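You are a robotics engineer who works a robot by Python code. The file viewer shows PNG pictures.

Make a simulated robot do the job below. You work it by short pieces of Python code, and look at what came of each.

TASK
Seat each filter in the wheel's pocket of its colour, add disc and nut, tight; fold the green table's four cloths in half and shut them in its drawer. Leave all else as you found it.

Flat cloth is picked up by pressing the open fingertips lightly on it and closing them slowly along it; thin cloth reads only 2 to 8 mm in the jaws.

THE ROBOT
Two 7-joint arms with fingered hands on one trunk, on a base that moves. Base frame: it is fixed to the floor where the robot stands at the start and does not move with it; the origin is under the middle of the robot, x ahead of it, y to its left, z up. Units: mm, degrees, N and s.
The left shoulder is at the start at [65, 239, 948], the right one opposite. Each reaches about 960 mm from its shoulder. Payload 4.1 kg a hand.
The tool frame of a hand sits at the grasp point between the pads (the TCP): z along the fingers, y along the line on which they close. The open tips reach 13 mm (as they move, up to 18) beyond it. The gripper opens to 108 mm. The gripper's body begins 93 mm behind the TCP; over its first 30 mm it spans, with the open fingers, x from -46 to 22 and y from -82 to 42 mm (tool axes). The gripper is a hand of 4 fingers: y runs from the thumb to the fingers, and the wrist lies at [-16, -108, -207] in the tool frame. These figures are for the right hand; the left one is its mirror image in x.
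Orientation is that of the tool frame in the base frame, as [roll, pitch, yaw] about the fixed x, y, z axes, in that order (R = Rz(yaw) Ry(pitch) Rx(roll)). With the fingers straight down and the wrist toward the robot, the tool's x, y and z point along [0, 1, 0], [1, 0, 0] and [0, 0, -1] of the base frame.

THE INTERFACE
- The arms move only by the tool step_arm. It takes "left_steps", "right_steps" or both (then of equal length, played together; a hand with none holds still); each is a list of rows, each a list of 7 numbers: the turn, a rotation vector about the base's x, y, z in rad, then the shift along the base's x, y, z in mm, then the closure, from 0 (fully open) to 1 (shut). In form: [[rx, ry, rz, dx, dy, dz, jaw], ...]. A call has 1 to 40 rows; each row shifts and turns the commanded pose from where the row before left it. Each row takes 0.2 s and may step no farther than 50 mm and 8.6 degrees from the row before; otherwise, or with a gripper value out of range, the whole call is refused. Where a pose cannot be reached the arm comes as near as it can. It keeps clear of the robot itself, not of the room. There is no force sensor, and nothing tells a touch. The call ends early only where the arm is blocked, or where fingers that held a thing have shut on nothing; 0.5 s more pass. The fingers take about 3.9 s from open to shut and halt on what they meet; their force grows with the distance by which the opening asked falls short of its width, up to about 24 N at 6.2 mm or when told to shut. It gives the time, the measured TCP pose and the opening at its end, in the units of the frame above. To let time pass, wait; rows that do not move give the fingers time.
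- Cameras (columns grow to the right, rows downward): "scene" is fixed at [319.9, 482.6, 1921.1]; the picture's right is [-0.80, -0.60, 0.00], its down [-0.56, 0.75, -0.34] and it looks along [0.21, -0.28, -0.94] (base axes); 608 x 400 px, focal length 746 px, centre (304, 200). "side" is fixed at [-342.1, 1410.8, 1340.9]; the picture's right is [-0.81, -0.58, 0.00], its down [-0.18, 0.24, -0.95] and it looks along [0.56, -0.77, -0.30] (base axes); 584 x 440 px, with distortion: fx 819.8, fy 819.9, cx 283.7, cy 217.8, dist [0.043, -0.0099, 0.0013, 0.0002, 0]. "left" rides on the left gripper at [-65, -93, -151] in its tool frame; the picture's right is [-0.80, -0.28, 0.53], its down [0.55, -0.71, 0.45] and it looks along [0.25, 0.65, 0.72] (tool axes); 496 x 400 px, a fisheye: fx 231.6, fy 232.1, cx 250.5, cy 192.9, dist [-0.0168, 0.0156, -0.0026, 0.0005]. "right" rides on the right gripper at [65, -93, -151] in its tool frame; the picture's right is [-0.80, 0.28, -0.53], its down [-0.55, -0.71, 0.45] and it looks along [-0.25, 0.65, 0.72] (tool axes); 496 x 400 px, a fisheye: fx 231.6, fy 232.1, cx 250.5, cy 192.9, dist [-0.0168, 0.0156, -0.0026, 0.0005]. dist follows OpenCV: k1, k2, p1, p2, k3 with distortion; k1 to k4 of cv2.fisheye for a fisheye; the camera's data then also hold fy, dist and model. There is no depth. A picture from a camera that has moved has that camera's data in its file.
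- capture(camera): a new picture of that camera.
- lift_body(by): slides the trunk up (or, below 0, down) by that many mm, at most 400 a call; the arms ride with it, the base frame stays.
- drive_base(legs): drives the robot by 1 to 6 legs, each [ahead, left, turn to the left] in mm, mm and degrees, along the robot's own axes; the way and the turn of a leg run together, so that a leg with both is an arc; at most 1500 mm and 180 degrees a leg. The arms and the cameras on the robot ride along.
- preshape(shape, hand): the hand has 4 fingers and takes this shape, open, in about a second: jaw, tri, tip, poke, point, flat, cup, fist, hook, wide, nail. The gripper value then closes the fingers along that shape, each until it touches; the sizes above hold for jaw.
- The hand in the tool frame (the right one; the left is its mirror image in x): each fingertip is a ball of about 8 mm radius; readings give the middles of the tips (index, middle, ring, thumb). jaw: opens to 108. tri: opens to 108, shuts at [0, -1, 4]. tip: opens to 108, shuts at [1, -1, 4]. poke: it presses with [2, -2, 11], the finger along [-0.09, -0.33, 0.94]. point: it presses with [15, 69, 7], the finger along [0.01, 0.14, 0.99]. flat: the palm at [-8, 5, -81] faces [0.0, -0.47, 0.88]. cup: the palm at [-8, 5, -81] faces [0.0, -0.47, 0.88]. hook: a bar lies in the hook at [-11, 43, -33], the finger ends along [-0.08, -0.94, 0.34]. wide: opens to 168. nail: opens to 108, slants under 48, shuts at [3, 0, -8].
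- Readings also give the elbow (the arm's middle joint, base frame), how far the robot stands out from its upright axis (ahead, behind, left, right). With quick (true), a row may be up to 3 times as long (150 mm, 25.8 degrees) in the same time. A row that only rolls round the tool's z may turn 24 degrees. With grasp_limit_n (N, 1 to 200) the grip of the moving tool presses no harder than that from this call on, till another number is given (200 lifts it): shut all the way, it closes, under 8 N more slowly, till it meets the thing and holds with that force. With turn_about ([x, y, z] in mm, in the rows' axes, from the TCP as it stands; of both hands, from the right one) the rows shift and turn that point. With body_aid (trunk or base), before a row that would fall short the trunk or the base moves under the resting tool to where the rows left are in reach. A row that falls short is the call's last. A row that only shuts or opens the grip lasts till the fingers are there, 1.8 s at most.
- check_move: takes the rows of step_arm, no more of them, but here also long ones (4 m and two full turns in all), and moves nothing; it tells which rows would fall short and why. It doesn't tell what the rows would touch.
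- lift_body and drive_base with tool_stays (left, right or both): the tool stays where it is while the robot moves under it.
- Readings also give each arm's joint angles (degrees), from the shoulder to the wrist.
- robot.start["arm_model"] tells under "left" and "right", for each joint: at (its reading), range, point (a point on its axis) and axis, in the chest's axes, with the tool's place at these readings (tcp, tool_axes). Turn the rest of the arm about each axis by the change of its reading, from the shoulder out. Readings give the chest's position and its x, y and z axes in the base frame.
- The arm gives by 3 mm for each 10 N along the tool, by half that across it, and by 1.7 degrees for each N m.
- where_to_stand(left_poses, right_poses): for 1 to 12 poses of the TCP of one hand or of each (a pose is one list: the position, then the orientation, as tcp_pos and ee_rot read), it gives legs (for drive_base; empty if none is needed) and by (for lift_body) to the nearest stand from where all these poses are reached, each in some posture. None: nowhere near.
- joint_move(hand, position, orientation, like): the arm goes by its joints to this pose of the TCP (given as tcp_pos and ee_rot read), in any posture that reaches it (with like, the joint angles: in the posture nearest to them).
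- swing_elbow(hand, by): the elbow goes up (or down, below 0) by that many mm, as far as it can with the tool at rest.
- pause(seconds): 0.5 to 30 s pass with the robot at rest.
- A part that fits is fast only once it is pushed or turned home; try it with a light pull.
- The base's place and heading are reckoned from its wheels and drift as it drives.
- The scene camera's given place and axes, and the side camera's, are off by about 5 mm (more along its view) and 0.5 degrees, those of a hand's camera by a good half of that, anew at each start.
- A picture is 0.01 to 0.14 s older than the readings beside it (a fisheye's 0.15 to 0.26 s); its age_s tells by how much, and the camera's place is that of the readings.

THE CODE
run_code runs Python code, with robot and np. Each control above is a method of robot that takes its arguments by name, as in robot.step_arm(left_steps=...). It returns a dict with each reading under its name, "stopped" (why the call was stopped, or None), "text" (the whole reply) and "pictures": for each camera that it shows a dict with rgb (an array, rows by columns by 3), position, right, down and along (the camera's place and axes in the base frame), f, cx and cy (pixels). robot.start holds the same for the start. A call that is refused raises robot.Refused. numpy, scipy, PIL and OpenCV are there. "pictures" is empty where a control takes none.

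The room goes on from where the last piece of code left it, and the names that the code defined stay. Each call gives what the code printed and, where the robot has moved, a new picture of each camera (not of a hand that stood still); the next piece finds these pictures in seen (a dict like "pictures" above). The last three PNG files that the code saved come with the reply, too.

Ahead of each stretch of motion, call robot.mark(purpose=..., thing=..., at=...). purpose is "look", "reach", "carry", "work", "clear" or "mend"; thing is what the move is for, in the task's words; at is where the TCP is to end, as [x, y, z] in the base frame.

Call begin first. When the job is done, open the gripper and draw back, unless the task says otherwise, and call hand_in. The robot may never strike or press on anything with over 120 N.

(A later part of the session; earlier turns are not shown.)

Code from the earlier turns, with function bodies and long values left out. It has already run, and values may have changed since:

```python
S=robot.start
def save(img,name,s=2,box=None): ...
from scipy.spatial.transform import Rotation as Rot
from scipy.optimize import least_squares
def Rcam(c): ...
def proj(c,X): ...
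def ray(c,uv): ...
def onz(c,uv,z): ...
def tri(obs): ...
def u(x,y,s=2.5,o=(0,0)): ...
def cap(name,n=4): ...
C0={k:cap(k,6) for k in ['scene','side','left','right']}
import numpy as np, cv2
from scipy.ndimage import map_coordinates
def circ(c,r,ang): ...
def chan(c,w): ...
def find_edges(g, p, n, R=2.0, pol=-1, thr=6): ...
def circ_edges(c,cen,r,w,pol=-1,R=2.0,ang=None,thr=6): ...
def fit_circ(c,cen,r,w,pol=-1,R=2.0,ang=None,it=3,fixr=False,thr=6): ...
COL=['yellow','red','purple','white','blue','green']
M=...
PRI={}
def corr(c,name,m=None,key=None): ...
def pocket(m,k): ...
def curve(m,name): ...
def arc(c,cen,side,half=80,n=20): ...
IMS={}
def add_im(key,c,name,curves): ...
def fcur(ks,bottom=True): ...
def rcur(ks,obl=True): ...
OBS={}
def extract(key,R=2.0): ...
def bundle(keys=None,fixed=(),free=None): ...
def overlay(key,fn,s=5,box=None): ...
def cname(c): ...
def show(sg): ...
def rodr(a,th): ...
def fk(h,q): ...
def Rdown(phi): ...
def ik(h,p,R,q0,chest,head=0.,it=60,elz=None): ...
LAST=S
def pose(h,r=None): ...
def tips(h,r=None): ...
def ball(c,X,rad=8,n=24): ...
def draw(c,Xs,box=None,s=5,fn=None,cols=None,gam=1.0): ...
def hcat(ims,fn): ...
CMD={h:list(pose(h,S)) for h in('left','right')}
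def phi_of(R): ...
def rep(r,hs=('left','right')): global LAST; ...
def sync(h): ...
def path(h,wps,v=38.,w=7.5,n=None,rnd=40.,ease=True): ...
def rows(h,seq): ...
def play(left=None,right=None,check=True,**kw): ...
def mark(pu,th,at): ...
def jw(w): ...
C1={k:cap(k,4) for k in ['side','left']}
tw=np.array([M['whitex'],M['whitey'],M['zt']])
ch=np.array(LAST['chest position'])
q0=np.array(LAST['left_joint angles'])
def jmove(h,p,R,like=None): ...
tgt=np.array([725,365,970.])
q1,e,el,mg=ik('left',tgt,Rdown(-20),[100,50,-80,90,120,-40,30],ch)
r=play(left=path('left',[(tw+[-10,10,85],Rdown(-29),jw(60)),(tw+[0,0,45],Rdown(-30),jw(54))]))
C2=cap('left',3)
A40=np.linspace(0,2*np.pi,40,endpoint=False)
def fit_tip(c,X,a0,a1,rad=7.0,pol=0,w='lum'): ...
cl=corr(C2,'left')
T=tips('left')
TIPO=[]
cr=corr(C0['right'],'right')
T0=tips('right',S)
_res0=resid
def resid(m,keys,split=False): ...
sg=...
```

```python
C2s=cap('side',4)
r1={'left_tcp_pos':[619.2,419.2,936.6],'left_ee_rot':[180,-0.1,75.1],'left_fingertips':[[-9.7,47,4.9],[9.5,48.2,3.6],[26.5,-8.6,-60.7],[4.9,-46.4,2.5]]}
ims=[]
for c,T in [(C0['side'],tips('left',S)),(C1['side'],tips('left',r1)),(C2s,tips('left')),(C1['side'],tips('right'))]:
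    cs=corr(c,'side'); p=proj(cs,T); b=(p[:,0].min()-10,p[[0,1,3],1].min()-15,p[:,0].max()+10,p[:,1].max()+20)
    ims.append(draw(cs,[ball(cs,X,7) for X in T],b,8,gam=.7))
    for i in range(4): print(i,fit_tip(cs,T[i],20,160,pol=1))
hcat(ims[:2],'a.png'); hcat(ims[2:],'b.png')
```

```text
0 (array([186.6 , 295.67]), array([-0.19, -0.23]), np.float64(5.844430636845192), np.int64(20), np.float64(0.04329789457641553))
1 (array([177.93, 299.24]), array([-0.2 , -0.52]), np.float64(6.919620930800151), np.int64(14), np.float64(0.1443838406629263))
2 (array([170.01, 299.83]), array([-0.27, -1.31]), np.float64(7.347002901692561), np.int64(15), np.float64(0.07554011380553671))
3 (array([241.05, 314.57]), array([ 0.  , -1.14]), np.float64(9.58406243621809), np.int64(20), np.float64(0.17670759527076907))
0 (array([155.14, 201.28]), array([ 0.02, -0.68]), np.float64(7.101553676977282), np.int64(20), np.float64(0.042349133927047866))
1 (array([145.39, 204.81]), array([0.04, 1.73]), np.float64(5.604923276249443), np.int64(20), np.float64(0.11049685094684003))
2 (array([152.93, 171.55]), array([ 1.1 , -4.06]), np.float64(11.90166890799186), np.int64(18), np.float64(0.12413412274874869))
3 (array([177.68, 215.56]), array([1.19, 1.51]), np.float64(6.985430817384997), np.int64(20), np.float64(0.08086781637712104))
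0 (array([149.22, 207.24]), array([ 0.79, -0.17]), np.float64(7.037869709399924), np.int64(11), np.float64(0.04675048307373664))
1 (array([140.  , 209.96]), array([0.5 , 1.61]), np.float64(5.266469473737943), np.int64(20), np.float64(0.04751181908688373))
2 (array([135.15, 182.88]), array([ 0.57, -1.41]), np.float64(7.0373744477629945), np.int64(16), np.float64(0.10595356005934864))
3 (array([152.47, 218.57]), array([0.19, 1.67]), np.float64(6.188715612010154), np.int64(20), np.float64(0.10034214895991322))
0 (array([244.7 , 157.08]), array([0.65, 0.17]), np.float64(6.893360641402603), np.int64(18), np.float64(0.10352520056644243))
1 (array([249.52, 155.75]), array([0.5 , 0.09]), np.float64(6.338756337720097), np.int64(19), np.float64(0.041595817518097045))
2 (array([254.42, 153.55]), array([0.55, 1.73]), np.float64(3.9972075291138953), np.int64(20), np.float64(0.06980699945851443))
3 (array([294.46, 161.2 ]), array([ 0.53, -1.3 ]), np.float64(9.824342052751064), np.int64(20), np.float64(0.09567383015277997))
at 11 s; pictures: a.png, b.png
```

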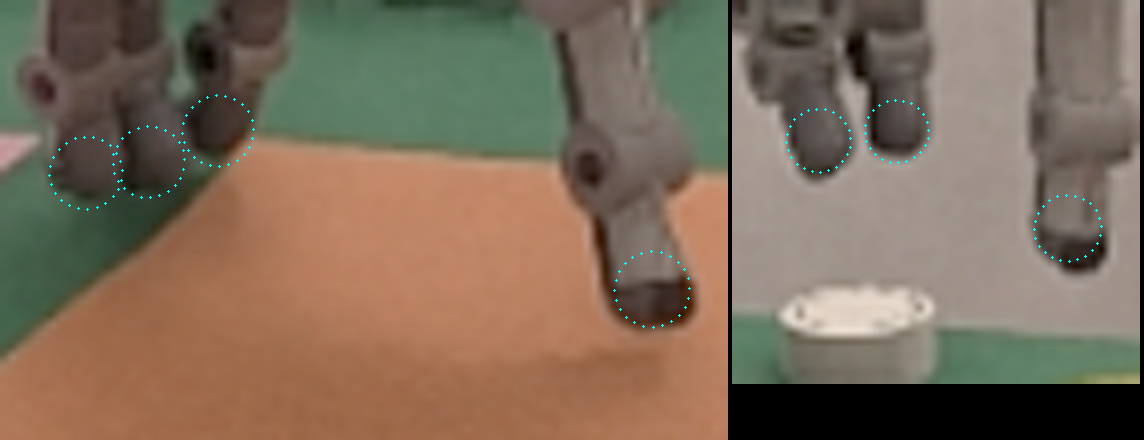

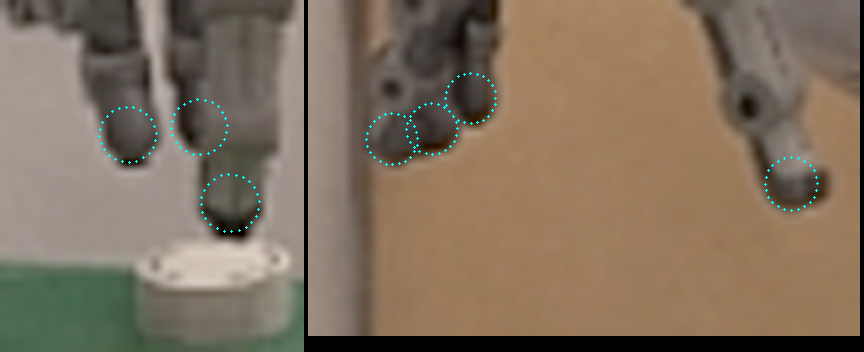

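```python
def fpos(k): return np.array([M[k+'x'],M[k+'y'],M['zt']])
GZ=14.0
Rg=CMD['left'][1]
g=fpos('white')+[0,0,GZ]-0.8*Rg[:,1]
mark('reach','white filter',g)
seq=path('left',[(g,None,None)],v=14,n=3)+[(g,Rg,jw(26))]
r=play(left=seq,grasp_limit_n=12)
print(r['left_fingertips'])
C3=cap('left',3); cl=corr(C3,'left')
draw(cl,[ball(cl,X,7) for X in tips('left')]+[circ(*curve(M,'ft:white'),A40),circ(*curve(M,'fb:white'),A40)],(210,170,320,300),8,'a.png')
cs=corr(cap('side',3),'side'); draw(cs,[ball(cs,X,7) for X in tips('left')],(120,195,185,245),12,'b.png',gam=.8)
```

```text
left t 13.7 p [785.7 290.  836.4] err [-0.49  0.28 -0.4 ] rerr [-0.22  0.01  0.  ] phi -30.0 w 29.7 el [378.0, 486.0, 1010.0] q [81.3, 63.0, -67.6, 84.0, 89.9, -58.0, 9.8]
[[-9.8, 23.0, 4.9], [9.5, 23.1, 4.2], [26.3, -6.4, -66.3], [0.8, -23.9, 2.7]]
at 14 s; pictures: scene, left, side, a.png, b.png
```

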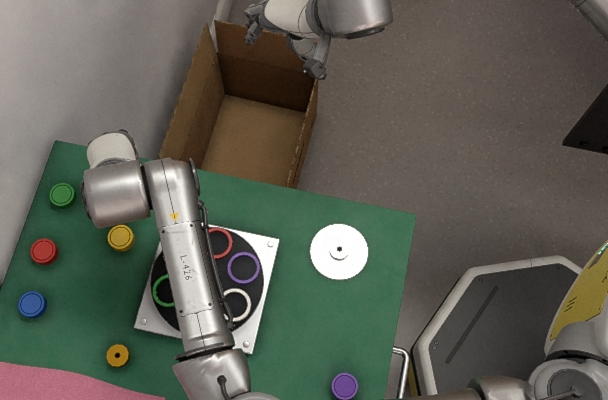

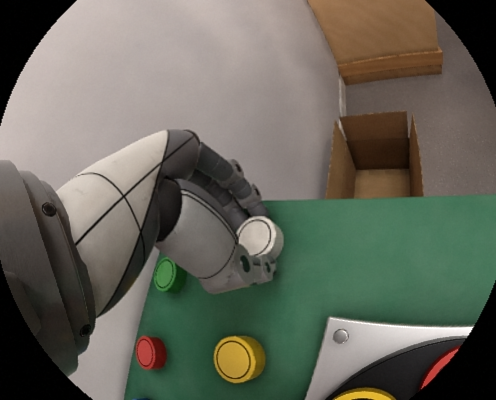

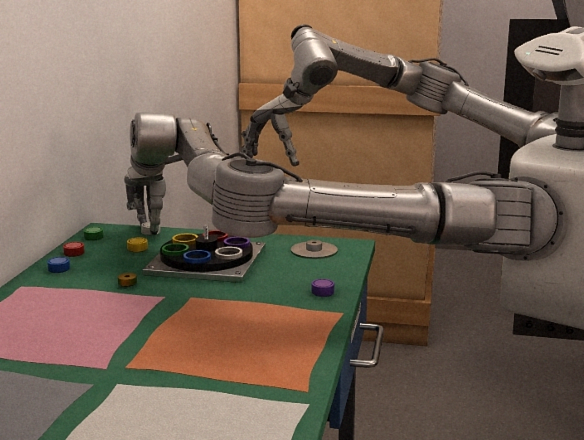

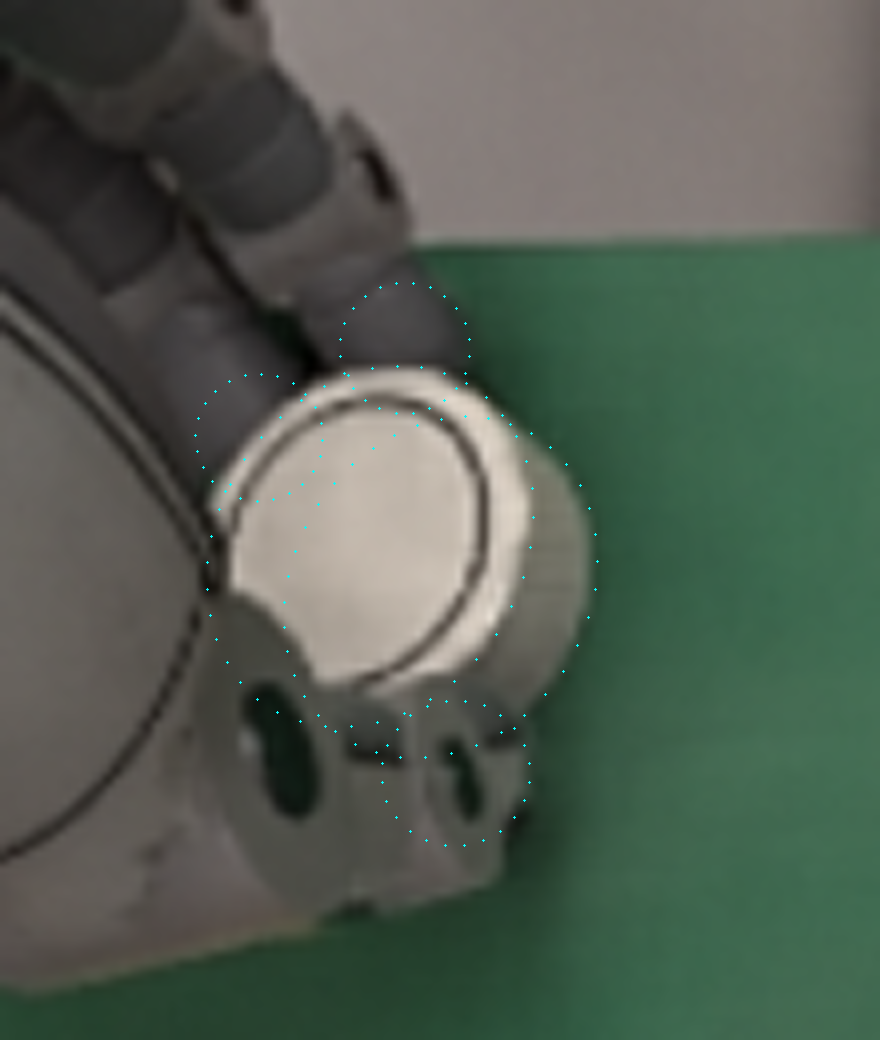

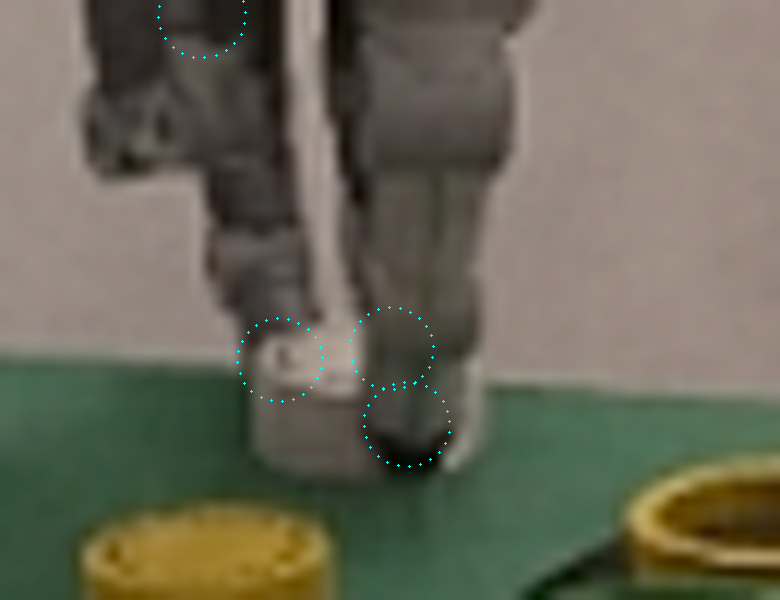

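```python
p0,R0=pose('left')
HELD={'left':R0.T@(fpos('white')-p0)}; print('filter bottom in tool',HELD['left'])
Rp=Rdown(-60); pk=pocket(M,'white')
hv=pk+[0,0,6]-Rp@HELD['left']
mark('carry','white filter',hv-[0,0,10])
c0=CMD['left'][0]
r=play(left=path('left',[(c0+[-5,0,45],None,None),((700,310,930),Rdown(-40),None),((550,352,930),Rdown(-58),None),(hv+[0,0,25],Rp,None),(hv,Rp,None)],rnd=25))
print(r['left_fingertips'])
C4=cap('left',4); cl=corr(C4,'left'); p,R=pose('left'); b=p+R@HELD['left']
draw(cl,[circ(b,19,A40),circ(b+[0,0,14.7],19,A40)]+[circ(pocket(M,k),24,A40) for k in COL],(90,100,330,320),6,'a.png')
```

```text
filter bottom in tool [ 0.05  1.34 13.6 ]
left t 16.4 p [528.8 357.2 874.2] err [-0.78 -0.07  0.17] rerr [ 0.17  0.1  -0.  ] phi -60.0 w 29.5 el [172.0, 597.0, 1062.0] q [69.2, 98.8, -53.2, 119.4, 122.5, -60.2, -23.2]
[[-9.8, 23.0, 4.9], [9.5, 23.1, 4.2], [27.2, -4.8, -70.8], [0.8, -23.9, 2.7]]
at 16 s; pictures: scene, left, side, a.png
```

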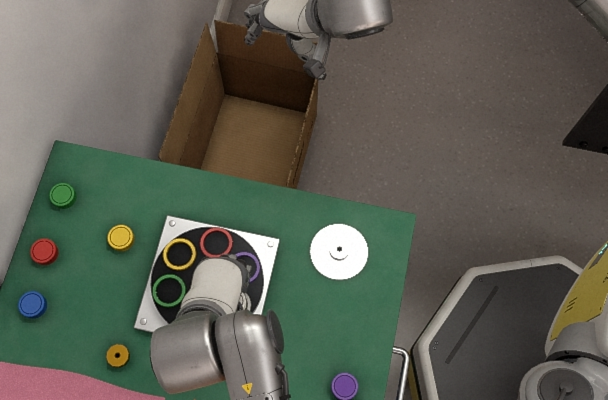

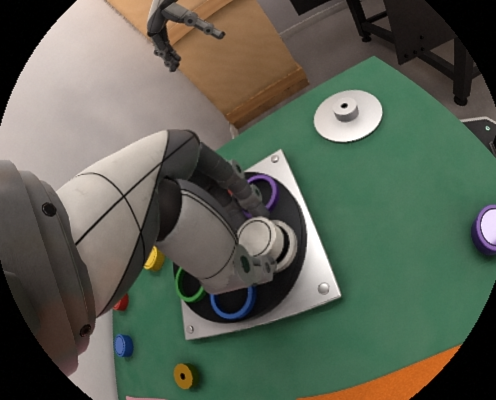

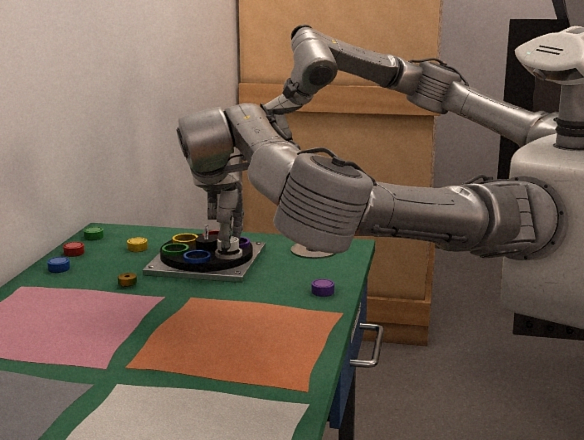

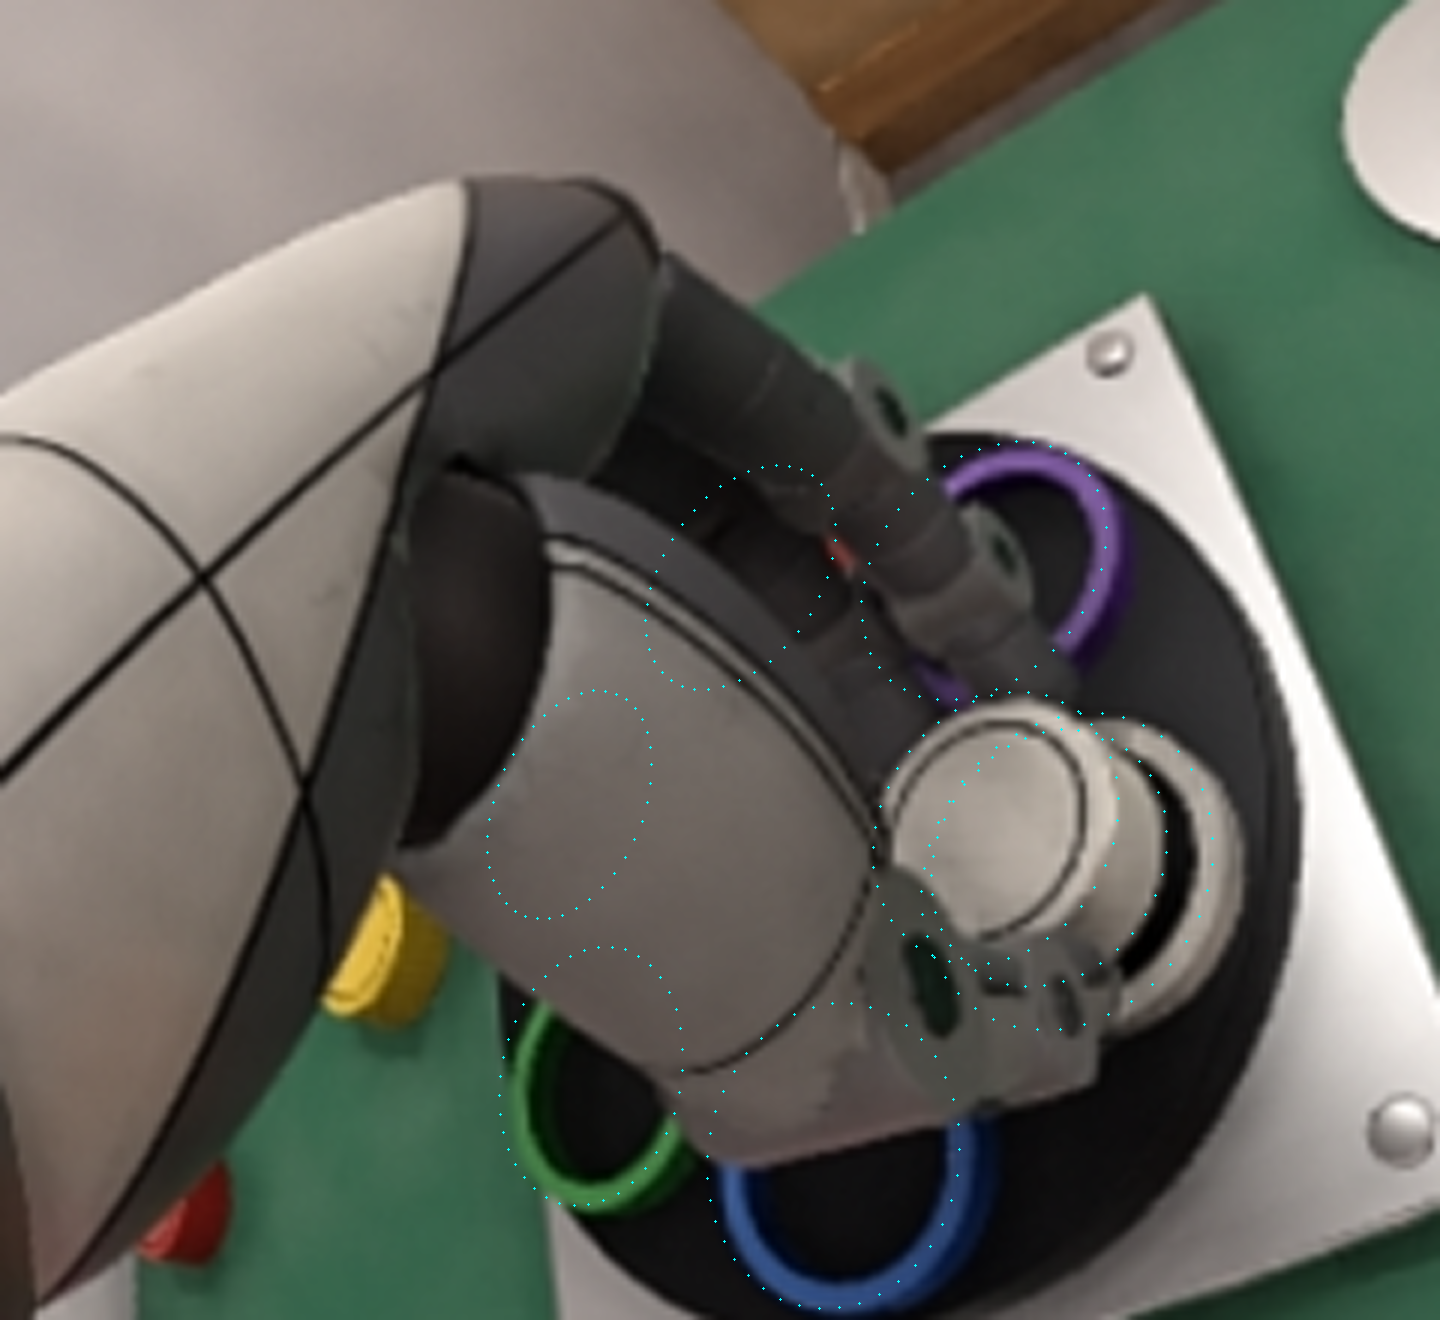

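```python
HANDPOLY=np.array([(0,150),(60,180),(110,148),(166,126),(195,126),(203,140),(226,156),(238,157),(248,178),(258,183),(264,200),(272,214),(256,214),(238,226),(240,241),(250,254),(277,256),(280,266),(275,283),(240,290),(210,298),(195,280),(158,248),(130,290),(100,320),(70,400),(0,400)],float)
def inpoly(poly,e,margin=1.0):
    pl=poly.astype(np.float32).reshape(-1,1,2); return np.array([cv2.pointPolygonTest(pl,(float(x),float(y)),True)>-margin for x,y in e],bool)
MASK={}
def hull(c,cen,r,h):
    return cv2.convexHull(proj(c,np.r_[circ(cen,r,A40),circ(cen+[0,0,h],r,A40)]).astype(np.float32))[:,0,:]
def extract(key,R=2.0):
    c,name,curves=IMS[key]; cc=corr(c,name,key=key); L=[]
    for cu,side,w,pol in curves:
        cen,r=curve(M,cu)
        e,n,a=circ_edges(cc,cen,r,w,pol,R,arc(cc,cen,side))
        if len(e)==0: continue
        ok=np.ones(len(e),bool)
        for poly in MASK.get(key,[]): ok&=~inpoly(poly,e)
        if name in('left','right'): ok&=np.hypot(e[:,0]-250,e[:,1]-195)<250
        if ok.any(): L.append((cu,e[ok],n[ok],a[ok]))
    OBS[key]=L
add_im('l4',C4,'left',rcur(['purple','white','blue','green'])+fcur(['blue'])+[('nt:','far',[1,-.3,-.3],-1),('dt:','all','lum',-1)])
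for i in range(6): PRI[f'l4_{i}']=(0,np.radians(0.12) if i<3 else 0.7)
MASK['l4']=[HANDPOLY,hull(cl,b,19.5,15)]
for R in (3.5,2,1.2):
    extract('l4',R); sg=bundle()
show(sg)
overlay('l4','a.png',5,(100,80,390,400))
C4s=cap('side',4); cs=corr(C4s,'side')
draw(cs,[circ(b,19,A40),circ(pocket(M,'white'),24,A40)],(195,220,265,275),16,'b.png',gam=.8)
```

```text
{'zt': (822.43, 1.28), 'rf': (18.97, 0.06), 'hf': (14.66, 0.11), 'wx': (586.57, 0.95), 'wy': (350.42, 0.45), 'wr': (57.0, 0.13), 'wa': (-0.1, 0.0), 'ro': (23.99, 0.06), 'ri': (19.37, 0.05), 'zr': (854.0, 1.24), 'hr': (6.89, 0.12), 'nx': (623.72, 1.04), 'ny': (512.92, 0.59), 'nr': (15.89, 0.13), 'nh': (12.93, 0.26), 'dx': (457.23, 0.92), 'dy': (191.88, 0.68), 'dr': (44.4, 0.15), 'dh': (2.17, 0.36), 'greenx': (857.19, 1.37), 'greeny': (376.55, 0.62), 'redx': (818.13, 1.31), 'redy': (460.85, 0.63), 'bluex': (775.96, 1.25), 'bluey': (531.2, 0.67), 'yellowx': (738.59, 1.15), 'yellowy': (374.92, 0.51), 'whitex': (786.7, 1.23), 'whitey': (289.48, 0.54), 'purplex': (333.21, 0.89), 'purpley': (353.83, 0.65), 'zp': (831.48, 1.45), 'zs': (888.52, 1.72)}
scene [-0.06  0.45  0.27] [ 1.6   1.05 -8.94]
side [-0.03  0.21  0.32] [ 1.45 -4.22 -1.83]
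left [0.02 0.17 0.15] [-1.64  1.05  4.  ]
right [ 0.02 -0.05  0.09] [0.64 1.3  0.29]
sc0 790 0.113 [0 0 0]
sd0 278 0.202 [0 0 0]
l0 568 0.123 [-0.99 -0.18  0.72]
r0 204 0.182 [ 0.01 -0.07 -0.02]
l1 596 0.103 [ 0.53 -0.01 -1.49]
sd1 551 0.177 [0 0 0]
l2 175 0.105 [-0.33  0.33 -0.4 ]
l4 227 0.154 [ 0.9  -0.03  0.96]
at 16 s; pictures: a.png, b.png
```

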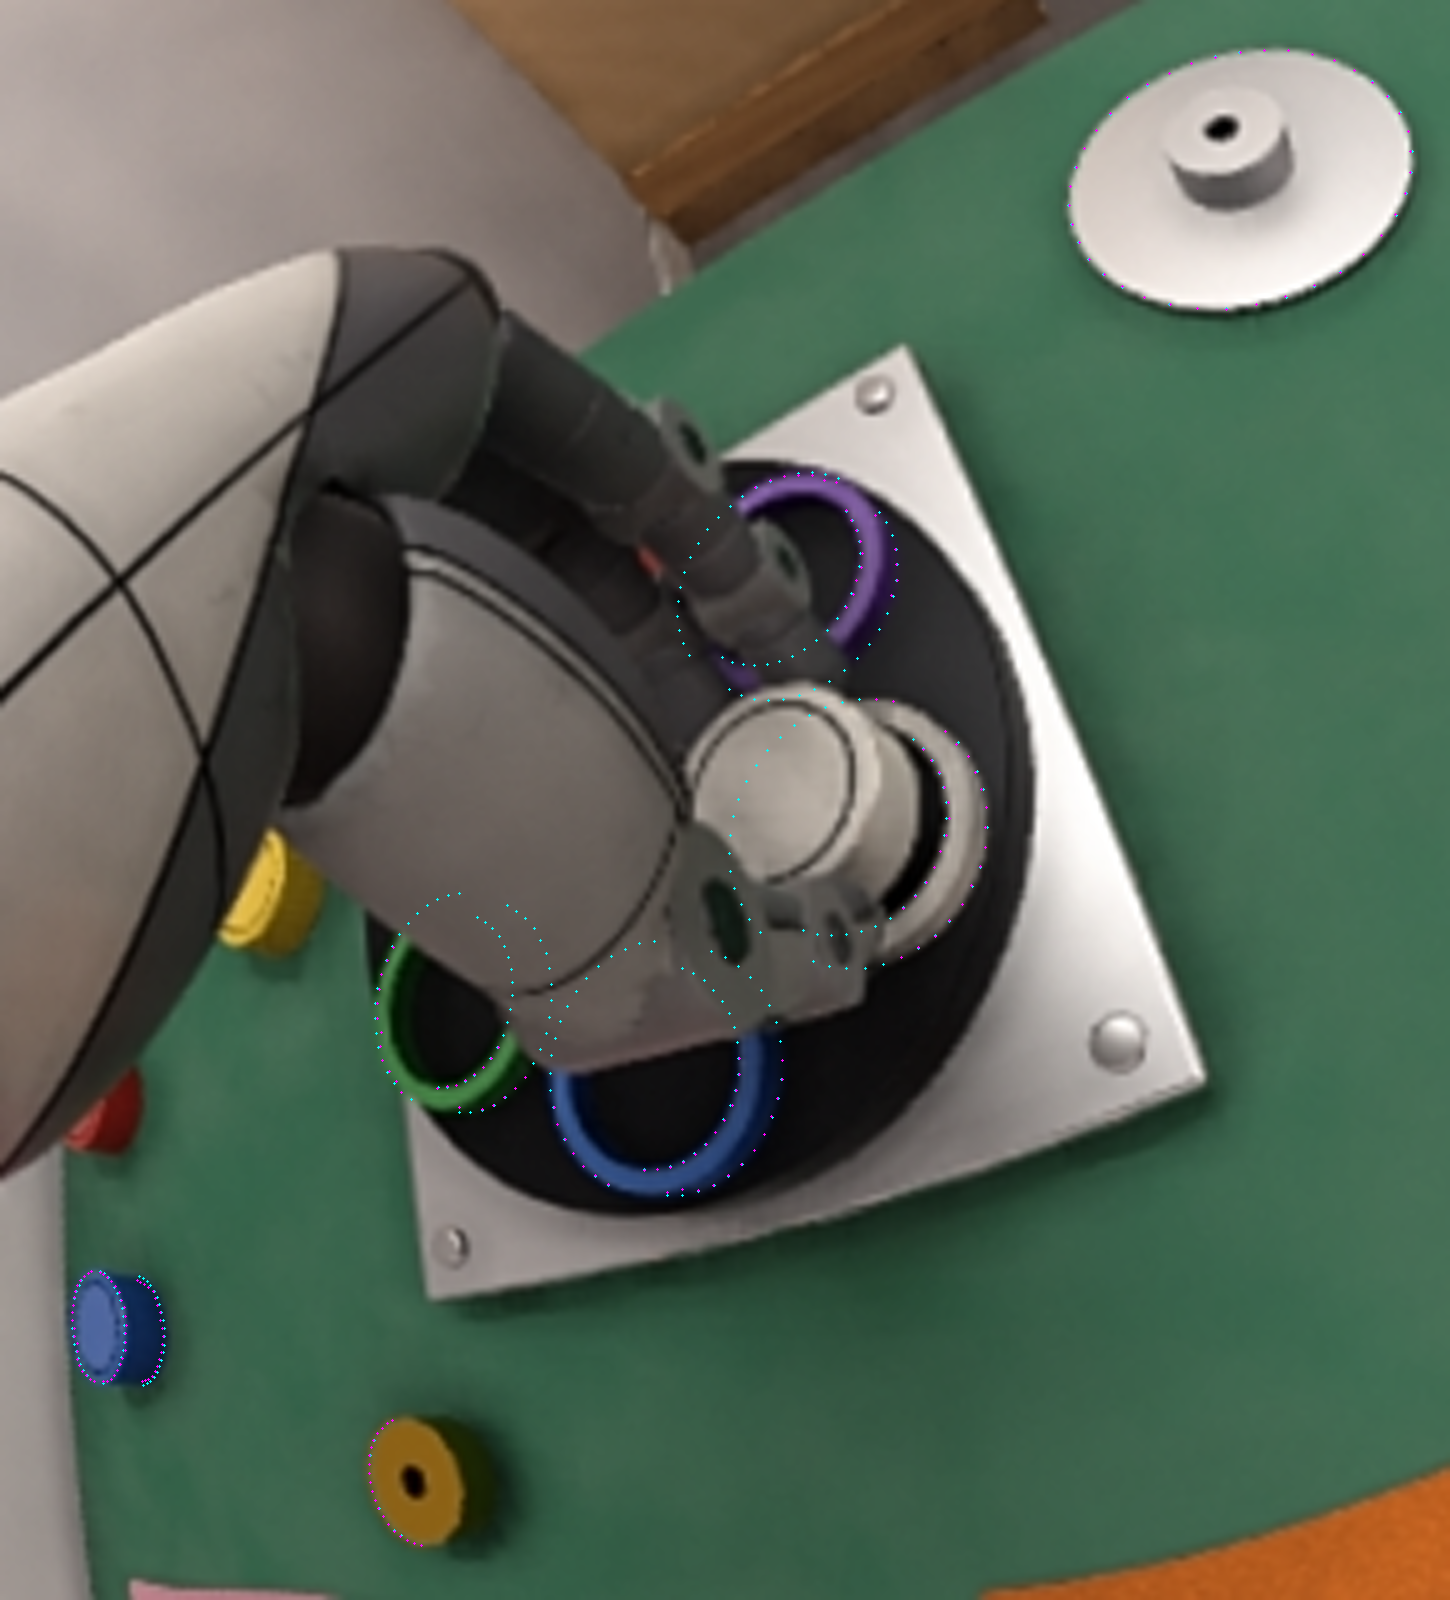

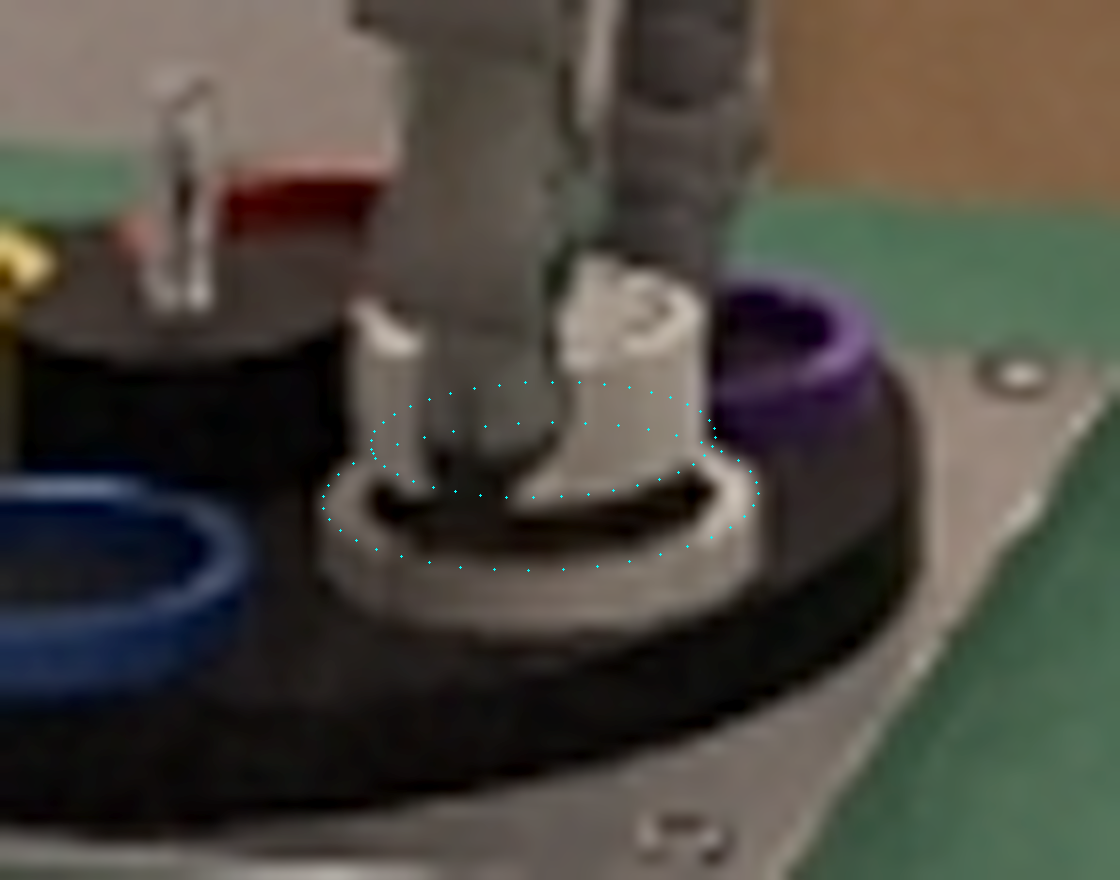

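```python
def circ3(cen,Rm,r,h,ang): return cen+(np.c_[r*np.cos(ang),r*np.sin(ang),np.full(len(ang),h)])@Rm.T
def valley(g,p,n,R):
    s=np.arange(-R-1.5,R+1.51,0.25); q=p[:,None,:]+n[:,None,:]*s[None,:,None]
    prof=map_coordinates(g,[q[...,1],q[...,0]],order=3,mode='nearest')
    d=np.minimum(prof[:,12:],prof[:,:-12])*0+ (prof[:,12:]+prof[:,:-12])/2-prof[:,6:-6]; ss=s[6:-6]
    i=d[:,1:-1].argmax(1)+1; k=np.arange(len(p)); a,b,c_=d[k,i-1],d[k,i],d[k,i+1]
    off=ss[i]+0.25*0.5*(a-c_)/np.minimum(a-2*b+c_,-1e-6)
    return p+n*off[:,None],(b>8)&(b>=a)&(b>=c_),b
def gen_edges(c,fn,ang,w,pol,R,masks):
    p=proj(c,fn(ang,0)); t=proj(c,fn(ang+1e-3,0))-p; po=proj(c,fn(ang,0.1))
    t/=np.linalg.norm(t,axis=1,keepdims=True); n=np.c_[t[:,1],-t[:,0]]; n*=np.sign(((po-p)*n).sum(1))[:,None]
    e,ok,b=valley(chan(c,w),p,n,R) if pol=='v' else find_edges(chan(c,w),p,n,R,pol,6)
    for m in masks: ok&=~inpoly(m,e)
    return e[ok],n[ok],ang[ok]
def fit_obj(views,b0,prior_z=None,tilt0=(0,0),tsig=5.,Rs=(2.5,1.5,1.0),free_dims=None):
    """views: list of (cam, masks, [(r,h,side,chan,pol)])"""
    x=np.r_[b0,tilt0]; TR=lambda x:Rot.from_rotvec(np.radians([x[3],x[4],0])).as_matrix()
    for R in Rs:
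        O=[]
        for c,masks,cur in views:
            for r,h,side,w,pol in cur:
                e,n,a=gen_edges(c,lambda a,d:circ3(x[:3],TR(x),r+d,h,a),arc(c,x[:3],side,n=26),w,pol,R,masks)
                if len(e): O.append((c,r,h,e,n,a))
        def f(x,raw=False):
            r=np.concatenate([((proj(c,circ3(x[:3],TR(x),r,h,a))-e)*n).sum(1) for c,r,h,e,n,a in O])
            if raw: return r
            pr=[(x[3]-tilt0[0])/tsig,(x[4]-tilt0[1])/tsig]+([(x[2]-prior_z[0])/prior_z[1]] if prior_z else [])
            return np.r_[np.sign(r)*np.sqrt(np.log1p((r/0.25)**2))*0.6,pr]
        s=least_squares(f,x,x_scale=1.0); x=s.x
    sg=np.sqrt(np.diag(np.linalg.inv(s.jac.T@s.jac)))
    return x,sg,np.median(np.abs(f(x,True))),O
def show_obj(c,x,cur,O,box,s):
    Rm=Rot.from_rotvec(np.radians([x[3],x[4],0])).as_matrix()
    im=draw(c,[circ3(x[:3],Rm,r,h,arc(c,x[:3],side,n=26)) for r,h,side,w,pol in cur],box,s,gam=.8)
    for c2,r,h,e,n,a in O:
        if c2 is c:
            for p in e:
                q=(p-np.array(box[:2],int)+0.5)*s-0.5; cv2.circle(im,(int(round(q[0])),int(round(q[1]))),1,(255,0,255),-1)
    return im
# radius of the dark line on a filter's top, from a filter on the table
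c2=corr(C2,'left',key='l2')
for k in ('white','yellow'):
    cen=fpos(k)+[0,0,M['hf']]
    e,n,a=gen_edges(c2,lambda a,d:circ(cen,15.3+d,a),A40,'lum','v',1.5,[]); X=onz(c2,e,cen[2])
    s=least_squares(lambda q:np.hypot(X[:,0]-q[0],X[:,1]-q[1])-q[2],[cen[0],cen[1],15.3],loss='cauchy',f_scale=.2); print(k,s.x[:2]-cen[:2],s.x[2])
RD=s.x[2]; HF=M['hf']
THUMB=np.array([(200,215),(236,222),(240,241),(250,254),(262,256),(277,256),(280,266),(275,283),(200,300)],float)
def fcurves(k): return [(RD,HF,'all','lum','v'),(19,HF,'far','max',-1),(19,HF,'near','max',-1),(19,0,'near','max',-1)]
c3=corr(C3,'left'); x3,s3,m3,O3=fit_obj([(c3,[THUMB],fcurves('white'))],fpos('white'),(M['zt'],1.)); print('table',x3,s3,m3,R0.T@(x3[:3]-p0))
c4=corr(C4,'left',key='l4'); x4,s4,m4,O4=fit_obj([(c4,[THUMB],fcurves('white'))],b+[.9,0,1],(b[2]+1,1.5)); print('held',x4,s4,m4,'rel',x4[:3]-pocket(M,'white'))
hcat([show_obj(c3,x3,fcurves('white'),O3,(228,205,305,280),9),show_obj(c4,x4,fcurves('white'),O4,(228,205,305,280),9)],'a.png')
Rm=Rot.from_rotvec(np.radians([x4[3],x4[4],0])).as_matrix()
draw(cs,[circ3(x4[:3],Rm,19,0,A40),circ3(x4[:3],Rm,19,HF,A40),circ(pocket(M,'white'),24,A40)],(205,228,255,265),20,'b.png',gam=.8)
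```

```text
white [0.5  0.13] 15.14761106130983
yellow [0.32 0.35] 15.121883572741513
table [787.51 290.15 823.25   0.75   0.82] [0.7  0.19 0.88 0.72 0.59] 0.22228453149954666 [ 1.09  1.47 13.14]
held [530.06 357.85 863.42   2.37   1.45] [0.7  0.58 1.12 0.83 0.55] 0.23821931034560612 rel [0.18 1.5  9.42]
at 16 s; pictures: a.png, b.png
```

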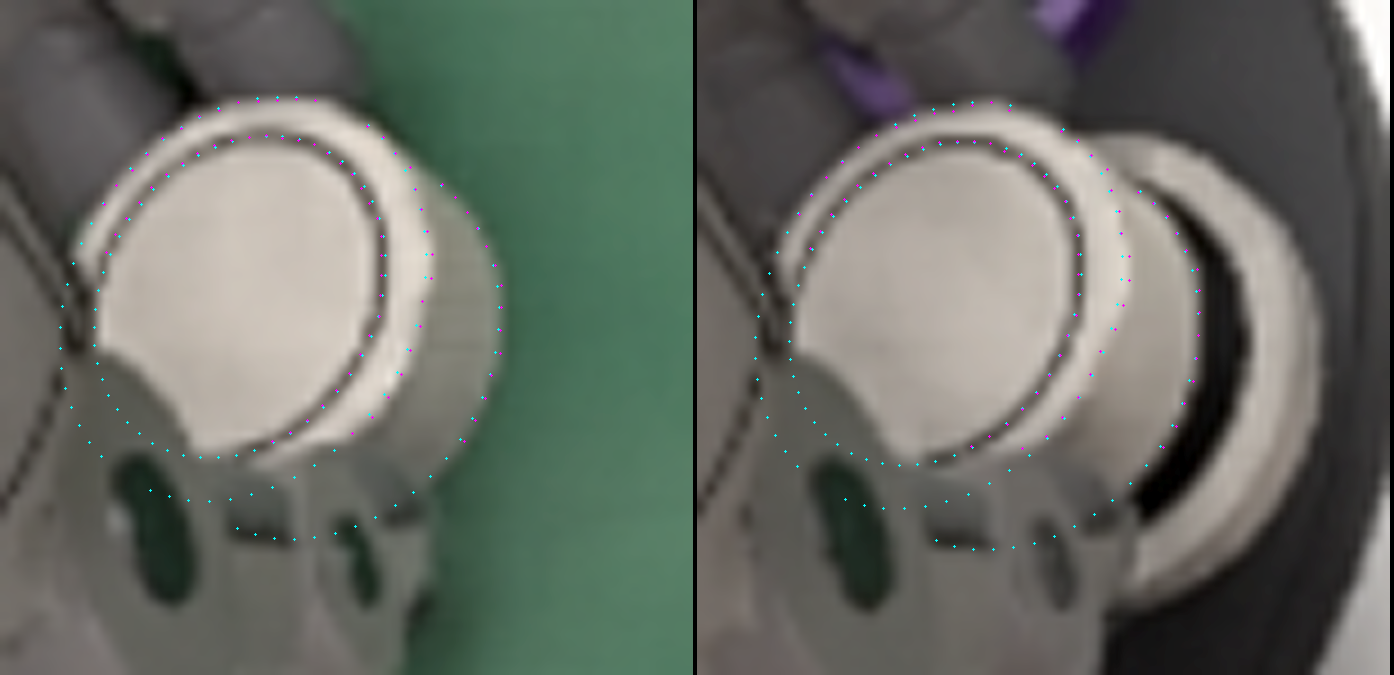

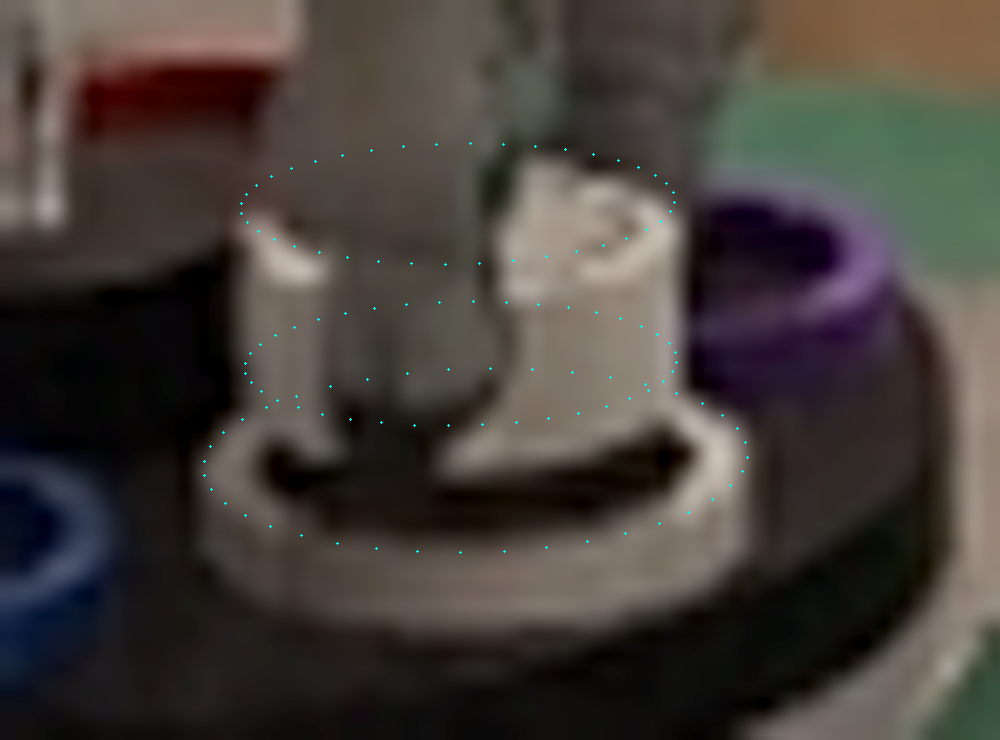

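```python
GAM=1.0
def chan(c,w):
    im=c['f32'] if 'f32' in c else c['rgb'].astype(float)
    im=255*(im/255.)**GAM
    if isinstance(w,str):
        if w=='max': return im.max(2)
        if w=='lum': return im@np.array([.3,.59,.11])
    w=np.array(w,float); return im@(w/np.linalg.norm(w))
for GAM in (1.0,1.6,2.2):
  for key in ('sc0','l1'):
    c=corr(IMS[key][0],IMS[key][1],key=key)
    print(GAM,key,[(k,round(fit_circ(c,pocket(M,k),24,'lum',-1,1.2,thr=2)[1],2),round(fit_circ(c,pocket(M,k),19.4,'lum',1,1.2,thr=2)[1],2)) for k in ('purple','white','blue','red')])
  print('  filt',[(k,round(fit_circ(corr(C2,'left',key='l2'),fpos(k)+[0,0,HF],19,'lum',-1,1.2,thr=2)[1],2)) for k in ('white','yellow')])
GAM=1.0
g=C4s['f32']@[.3,.59,.11]
np.set_printoptions(linewidth=220)
print(np.arange(213,246)); print(g[233:262,213:246].round().astype(int))
```

```text
1.0 sc0 [('purple', np.float64(23.91), np.float64(19.42)), ('white', np.float64(24.27), np.float64(19.14)), ('blue', np.float64(24.15), np.float64(19.36)), ('red', np.float64(24.0), np.float64(19.29))]
1.0 l1 [('purple', np.float64(23.91), np.float64(19.53)), ('white', np.float64(24.01), np.float64(19.42)), ('blue', np.float64(23.96), np.float64(19.49)), ('red', np.float64(23.9), np.float64(19.44))]
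  filt [('white', np.float64(18.86)), ('yellow', np.float64(18.95))]
1.6 sc0 [('purple', np.float64(23.81), np.float64(19.54)), ('white', np.float64(24.04), np.float64(19.38)), ('blue', np.float64(23.98), np.float64(19.53)), ('red', np.float64(23.86), np.float64(19.45))]
1.6 l1 [('purple', np.float64(23.79), np.float64(19.68)), ('white', np.float64(23.84), np.float64(19.59)), ('blue', np.float64(23.78), np.float64(19.67)), ('red', np.float64(23.72), np.float64(19.63))]
  filt [('white', np.float64(18.71)), ('yellow', np.float64(18.83))]
2.2 sc0 [('purple', np.float64(23.73), np.float64(19.65)), ('white', np.float64(23.9), np.float64(19.52)), ('blue', np.float64(23.85), np.float64(19.65)), ('red', np.float64(23.74), np.float64(19.59))]
2.2 l1 [('purple', np.float64(23.68), np.float64(19.79)), ('white', np.float64(23.74), np.float64(19.7)), ('blue', np.float64(23.65), np.float64(19.79)), ('red', np.float64(23.56), np.float64(19.76))]
  filt [('white', np.float64(18.61)), ('yellow', np.float64(18.73))]
[213 214 215 216 217 218 219 220 221 222 223 224 225 226 227 228 229 230 231 232 233 234 235 236 237 238 239 240 241 242 243 244 245]
[[ 14  13  12  10   8  41  49  54  57  56  57  61  64  67  72  75  63  64  67  56  36  34  38  46  56  47  43  51  77  85  83  82  82]
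 [ 25  25  24  23  22  45  52  56  59  57  59  60  61  66  72  70  71  53  57  41  29  33  35  41  48  52  52  66  85  83  82  80  80]
 [ 38  38  38  35  32  47  53  55  58  57  57  57  59  61  63  65  64  29  45  30  27  29  33  39  46  54  49  66  85  81  83  82  81]
 [ 35  34  36  38  43  53  52  54  53  54  54  56  57  58  59  61  30  35 100 105  75  34  34  38  43  53  48  72  90  88  88  86  84]
 [ 37  35  34  36  40  47  49  49  51  50  49  53  52  53  55  61  18  43 124 125 104 142 135  92  65  46  43  58  65  69  77  87  88]
 [ 38  37  36  35  59  58  42  47  49  48  48  51  49  48  52  58  27  72 139 139 135 138 115 123 158  90  36  18   8   6  18  50  56]
 [ 40  41  41  42 105 114  47  40  43  41  44  45  46  47  50  56  52 118 141 136 135 141 126  95 164 152  34   7   6   5   5   6   8]
 [ 40  35  20  14  71 150 131  77  65  45  46  41  37  40  44  55  50 138 144 137 133 110 112 155 167 127  28   3   7   6   5   5   4]
 [ 14   1   0  13  68 132 168 159  86  51  53  51  52  50  49  53  31 119 132 133 121 158 159 157 130 108  18  13  18  16  11   9   5]
 [  1   0   1  17  71  88  98  93  64  48  48  49  51  52  59  65  40 128 151 129 120 116 121 114 123 114  14  12  19  19  24  25  41]
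 [  3   1   2  16  72  90  82  82  58  49  46  47  52  59  65  67  48  71 101  97 102 106 117 117 123 127  20  22  30  36  42  42  59]
 [  3   2   1  15  69  89  83  80  55  51  43  41  52  59  65  67  60  54 101  99 103 104 113 116 121 128  38  38  36  33  31  23  24]
 [  3   3   1  13  64  86  82  80  50  51  41  37  50  54  63  66  65  54  98  98 102 105 113 115 121 127  20  13  18  16  15  16  21]
 [  3   3   0   5  49  83  79  78  46  50  43  36  53  58  61  64  57  65  98  98  99 102 111 113 119 126  17   8  16  16  18  18  20]
 [  3   3   2   4  48  79  79  77  37  34  36  28  54  54  51  45  27  83  96  96  99 102 110 114 117 121  36   7   9  13  17  19  18]
 [  2   1   0   8  51  76  79  77  38   8  15  17  28  27  23  24  56  90  92  94  98 101 110 118 111 129 130  67  34  16  23  27  20]
 [  1   0   7  59  86  71  78  85  46   7  13  11   9  12  20  55 100  93  91  95 100 106 113  99  57  55 149 153 116  39  24  28  24]
 [  4   3  38  89  76  22  24  70  60  21  14  13  10  13  60 111 114  96 101 104  94  76  39  19  11   4  43 164 154  63  24  26  27]
 [ 11  10  71  86  59   7   3   9   8   8  11  11  12  20  57  69  59  47  42  28  17  12   7  11  11   9  78 165 151  60  20  24  26]
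 [ 11   8  54  82  72  30   3   6   8  14  13  13  11  10   8   9   9  11  10  10   7   8   6   8  17  46 146 152 131  54  21  26  28]
 [ 12  10  39  58  71  73  40  24   8  11  13  12  13  10   7   8   9  11  11  10   7   7  25  43  70 111 145 108 104  54  22  28  29]
 [ 13  11  37  43  48  65  50  39  21  25  25  20  15  15  13  14  15  24  31  37  45  49  68  95  99  97 105  94 104  57  25  29  30]
 [ 14  14  38  46  41  48  40  44  51  55  54  52  47  50  52  53  54  65  71  84  90  99  98 100  93  93 100  97  96  49  29  32  25]
 [ 13  11  13  41  44  48  40  44  48  53  55  61  66  70  75  77  84  87  92  92  93  91  97  97  91  95 104  91  48  20  23  18   4]
 [ 13  13  11  21  36  45  39  46  48  52  55  61  64  69  75  79  81  85  90  91  91  92 100 103  95  87  73  44  14  12   7   4   5]
 [ 13  14  16  16  18  27  27  35  46  55  59  64  69  72  77  83  85  89  93  95  93  87  82  59  50  35  15   9   6   4   5   5   8]
 [ 12  12  17  19  19  17  15  16  22  25  26  27  41  43  46  47  50  46  35  36  38  43  33  17   8   8   4   5   7   5   4   5   8]
 [ 14  15  18  18  19  18  17  16  18  18  18  13  15  13  13  16  18  18  25  22  19   8   3   5   5   6   7   8   7   4   6   6   8]
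 [ 15  18  21  19  18  17  17  18  18  19  19  16  14  12  17  22  22  15   8   5   3   3   7   5   5   8   7   6   6   4   8   9   6]]
at 16 s; pictures: none, as the robot has not moved
```

```python
GAM=2.2
_fe=find_edges
def find_edges(g,p,n,R=2.0,pol=-1,thr=6): return _fe(g,p,n,R,pol,thr*0.2)
def valley(g,p,n,R):
    s=np.arange(-R-1.5,R+1.51,0.25); q=p[:,None,:]+n[:,None,:]*s[None,:,None]
    prof=map_coordinates(g,[q[...,1],q[...,0]],order=3,mode='nearest')
    d=np.minimum(prof[:,12:],prof[:,:-12])-prof[:,6:-6]; d2=-prof[:,6:-6]; ss=s[6:-6]
    i=d[:,1:-1].argmax(1)+1; k=np.arange(len(p))
    for _ in range(3):
        i=np.clip(i+np.stack([d2[k,i-1],d2[k,i],d2[k,i+1]],1).argmax(1)-1,1,len(ss)-2)
    a,b,c_=d2[k,i-1],d2[k,i],d2[k,i+1]
    off=ss[i]+0.25*0.5*(a-c_)/np.minimum(a-2*b+c_,-1e-6)
    return p+n*off[:,None],(d[k,i]>1.0)&(b>=a)&(b>=c_),b
for k in IMS: extract(k,1.2)
sg=bundle(); show(sg)
HF=M['hf']; RF=M['rf']
def fcurves(k): return [(RD,HF,'all','lum','v'),(RF,HF,'far','max',-1),(RF,HF,'near','max',-1),(RF,0,'near','max',-1)]
c3=corr(C3,'left'); x3,s3,m3,O3=fit_obj([(c3,[THUMB],fcurves('white'))],fpos('white'),(M['zt'],1.)); print('table',x3,s3,m3,R0.T@(x3[:3]-p0))
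c4=corr(C4,'left',key='l4'); cs=corr(C4s,'side')
x4,s4,m4,O4=fit_obj([(c4,[THUMB],fcurves('white'))],b+[.9,0,1],(b[2]+1,1.5)); print('held',x4,s4,m4,'rel',x4[:3]-pocket(M,'white'))
sm=np.array([(220.5,225),(229.5,225),(229,252),(220.5,252)],float)
sc_=[(RF,HF,'near','lum',-1),(RF,0,'near','lum',-1)]
x4,s4,m4,O4=fit_obj([(c4,[THUMB],fcurves('white')),(cs,[sm],sc_)],b+[1.5,0,0.5],(b[2]+1,1.5)); print('held2',x4,s4,m4,'rel',x4[:3]-pocket(M,'white'))
print('ring in side',fit_obj([(cs,[],[(M['ri'],0,'near','lum',1),(M['ro'],-M['hr'],'near','lum',-1)])],pocket(M,'white'),(M['zr'],0.5),tsig=.1)[0][:3]-pocket(M,'white'))
hcat([show_obj(c4,x4,fcurves('white'),O4,(228,205,305,280),9),show_obj(cs,x4,sc_,O4,(208,230,250,262),20)],'a.png')
```

```text
{'zt': (822.24, 1.29), 'rf': (18.68, 0.05), 'hf': (14.74, 0.13), 'wx': (586.57, 0.95), 'wy': (350.49, 0.46), 'wr': (56.98, 0.13), 'wa': (-0.1, 0.0), 'ro': (23.64, 0.06), 'ri': (19.71, 0.05), 'zr': (853.89, 1.24), 'hr': (6.68, 0.12), 'nx': (623.9, 1.04), 'ny': (512.92, 0.6), 'nr': (15.56, 0.13), 'nh': (12.71, 0.3), 'dx': (457.42, 0.93), 'dy': (191.96, 0.69), 'dr': (44.1, 0.15), 'dh': (2.27, 0.38), 'greenx': (857.25, 1.37), 'greeny': (376.55, 0.61), 'redx': (817.89, 1.31), 'redy': (460.77, 0.63), 'bluex': (775.73, 1.26), 'bluey': (531.19, 0.68), 'yellowx': (738.57, 1.16), 'yellowy': (374.91, 0.51), 'whitex': (786.65, 1.24), 'whitey': (289.62, 0.55), 'purplex': (333.4, 0.89), 'purpley': (353.9, 0.64), 'zp': (831.47, 1.45), 'zs': (888.46, 1.72)}
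scene [-0.08  0.42  0.28] [ 2.01  0.95 -8.26]
side [-0.03  0.2   0.36] [ 1.69 -3.93 -0.77]
left [0.01 0.16 0.15] [-1.61  1.04  4.28]
right [ 0.   -0.04  0.07] [ 0.64  1.29 -0.24]
sc0 791 0.104 [0 0 0]
sd0 282 0.28 [0 0 0]
l0 553 0.138 [-0.77 -0.23  0.88]
r0 157 0.171 [-0.04 -0.25  0.03]
l1 595 0.104 [ 0.4  -0.   -1.48]
sd1 555 0.213 [0 0 0]
l2 172 0.123 [-0.25  0.49 -0.52]
l4 219 0.161 [0.79 0.06 0.87]
table [787.47 290.06 823.12   0.74   0.99] [0.71 0.2  0.89 0.77 0.62] 0.24991709462705608 [ 0.98  1.47 13.28]
held [530.38 357.7  862.88   1.88   1.52] [0.67 0.56 1.07 0.81 0.52] 0.20067344061214126 rel [0.48 1.28 8.99]
held2 [532.86 355.95 859.15   1.69  -0.82] [0.21 0.18 0.26 0.58 0.48] 0.2178211971890931 rel [ 2.96 -0.48  5.26]
ring in side [-0.87  1.12 -0.03]
at 16 s; pictures: a.png
```

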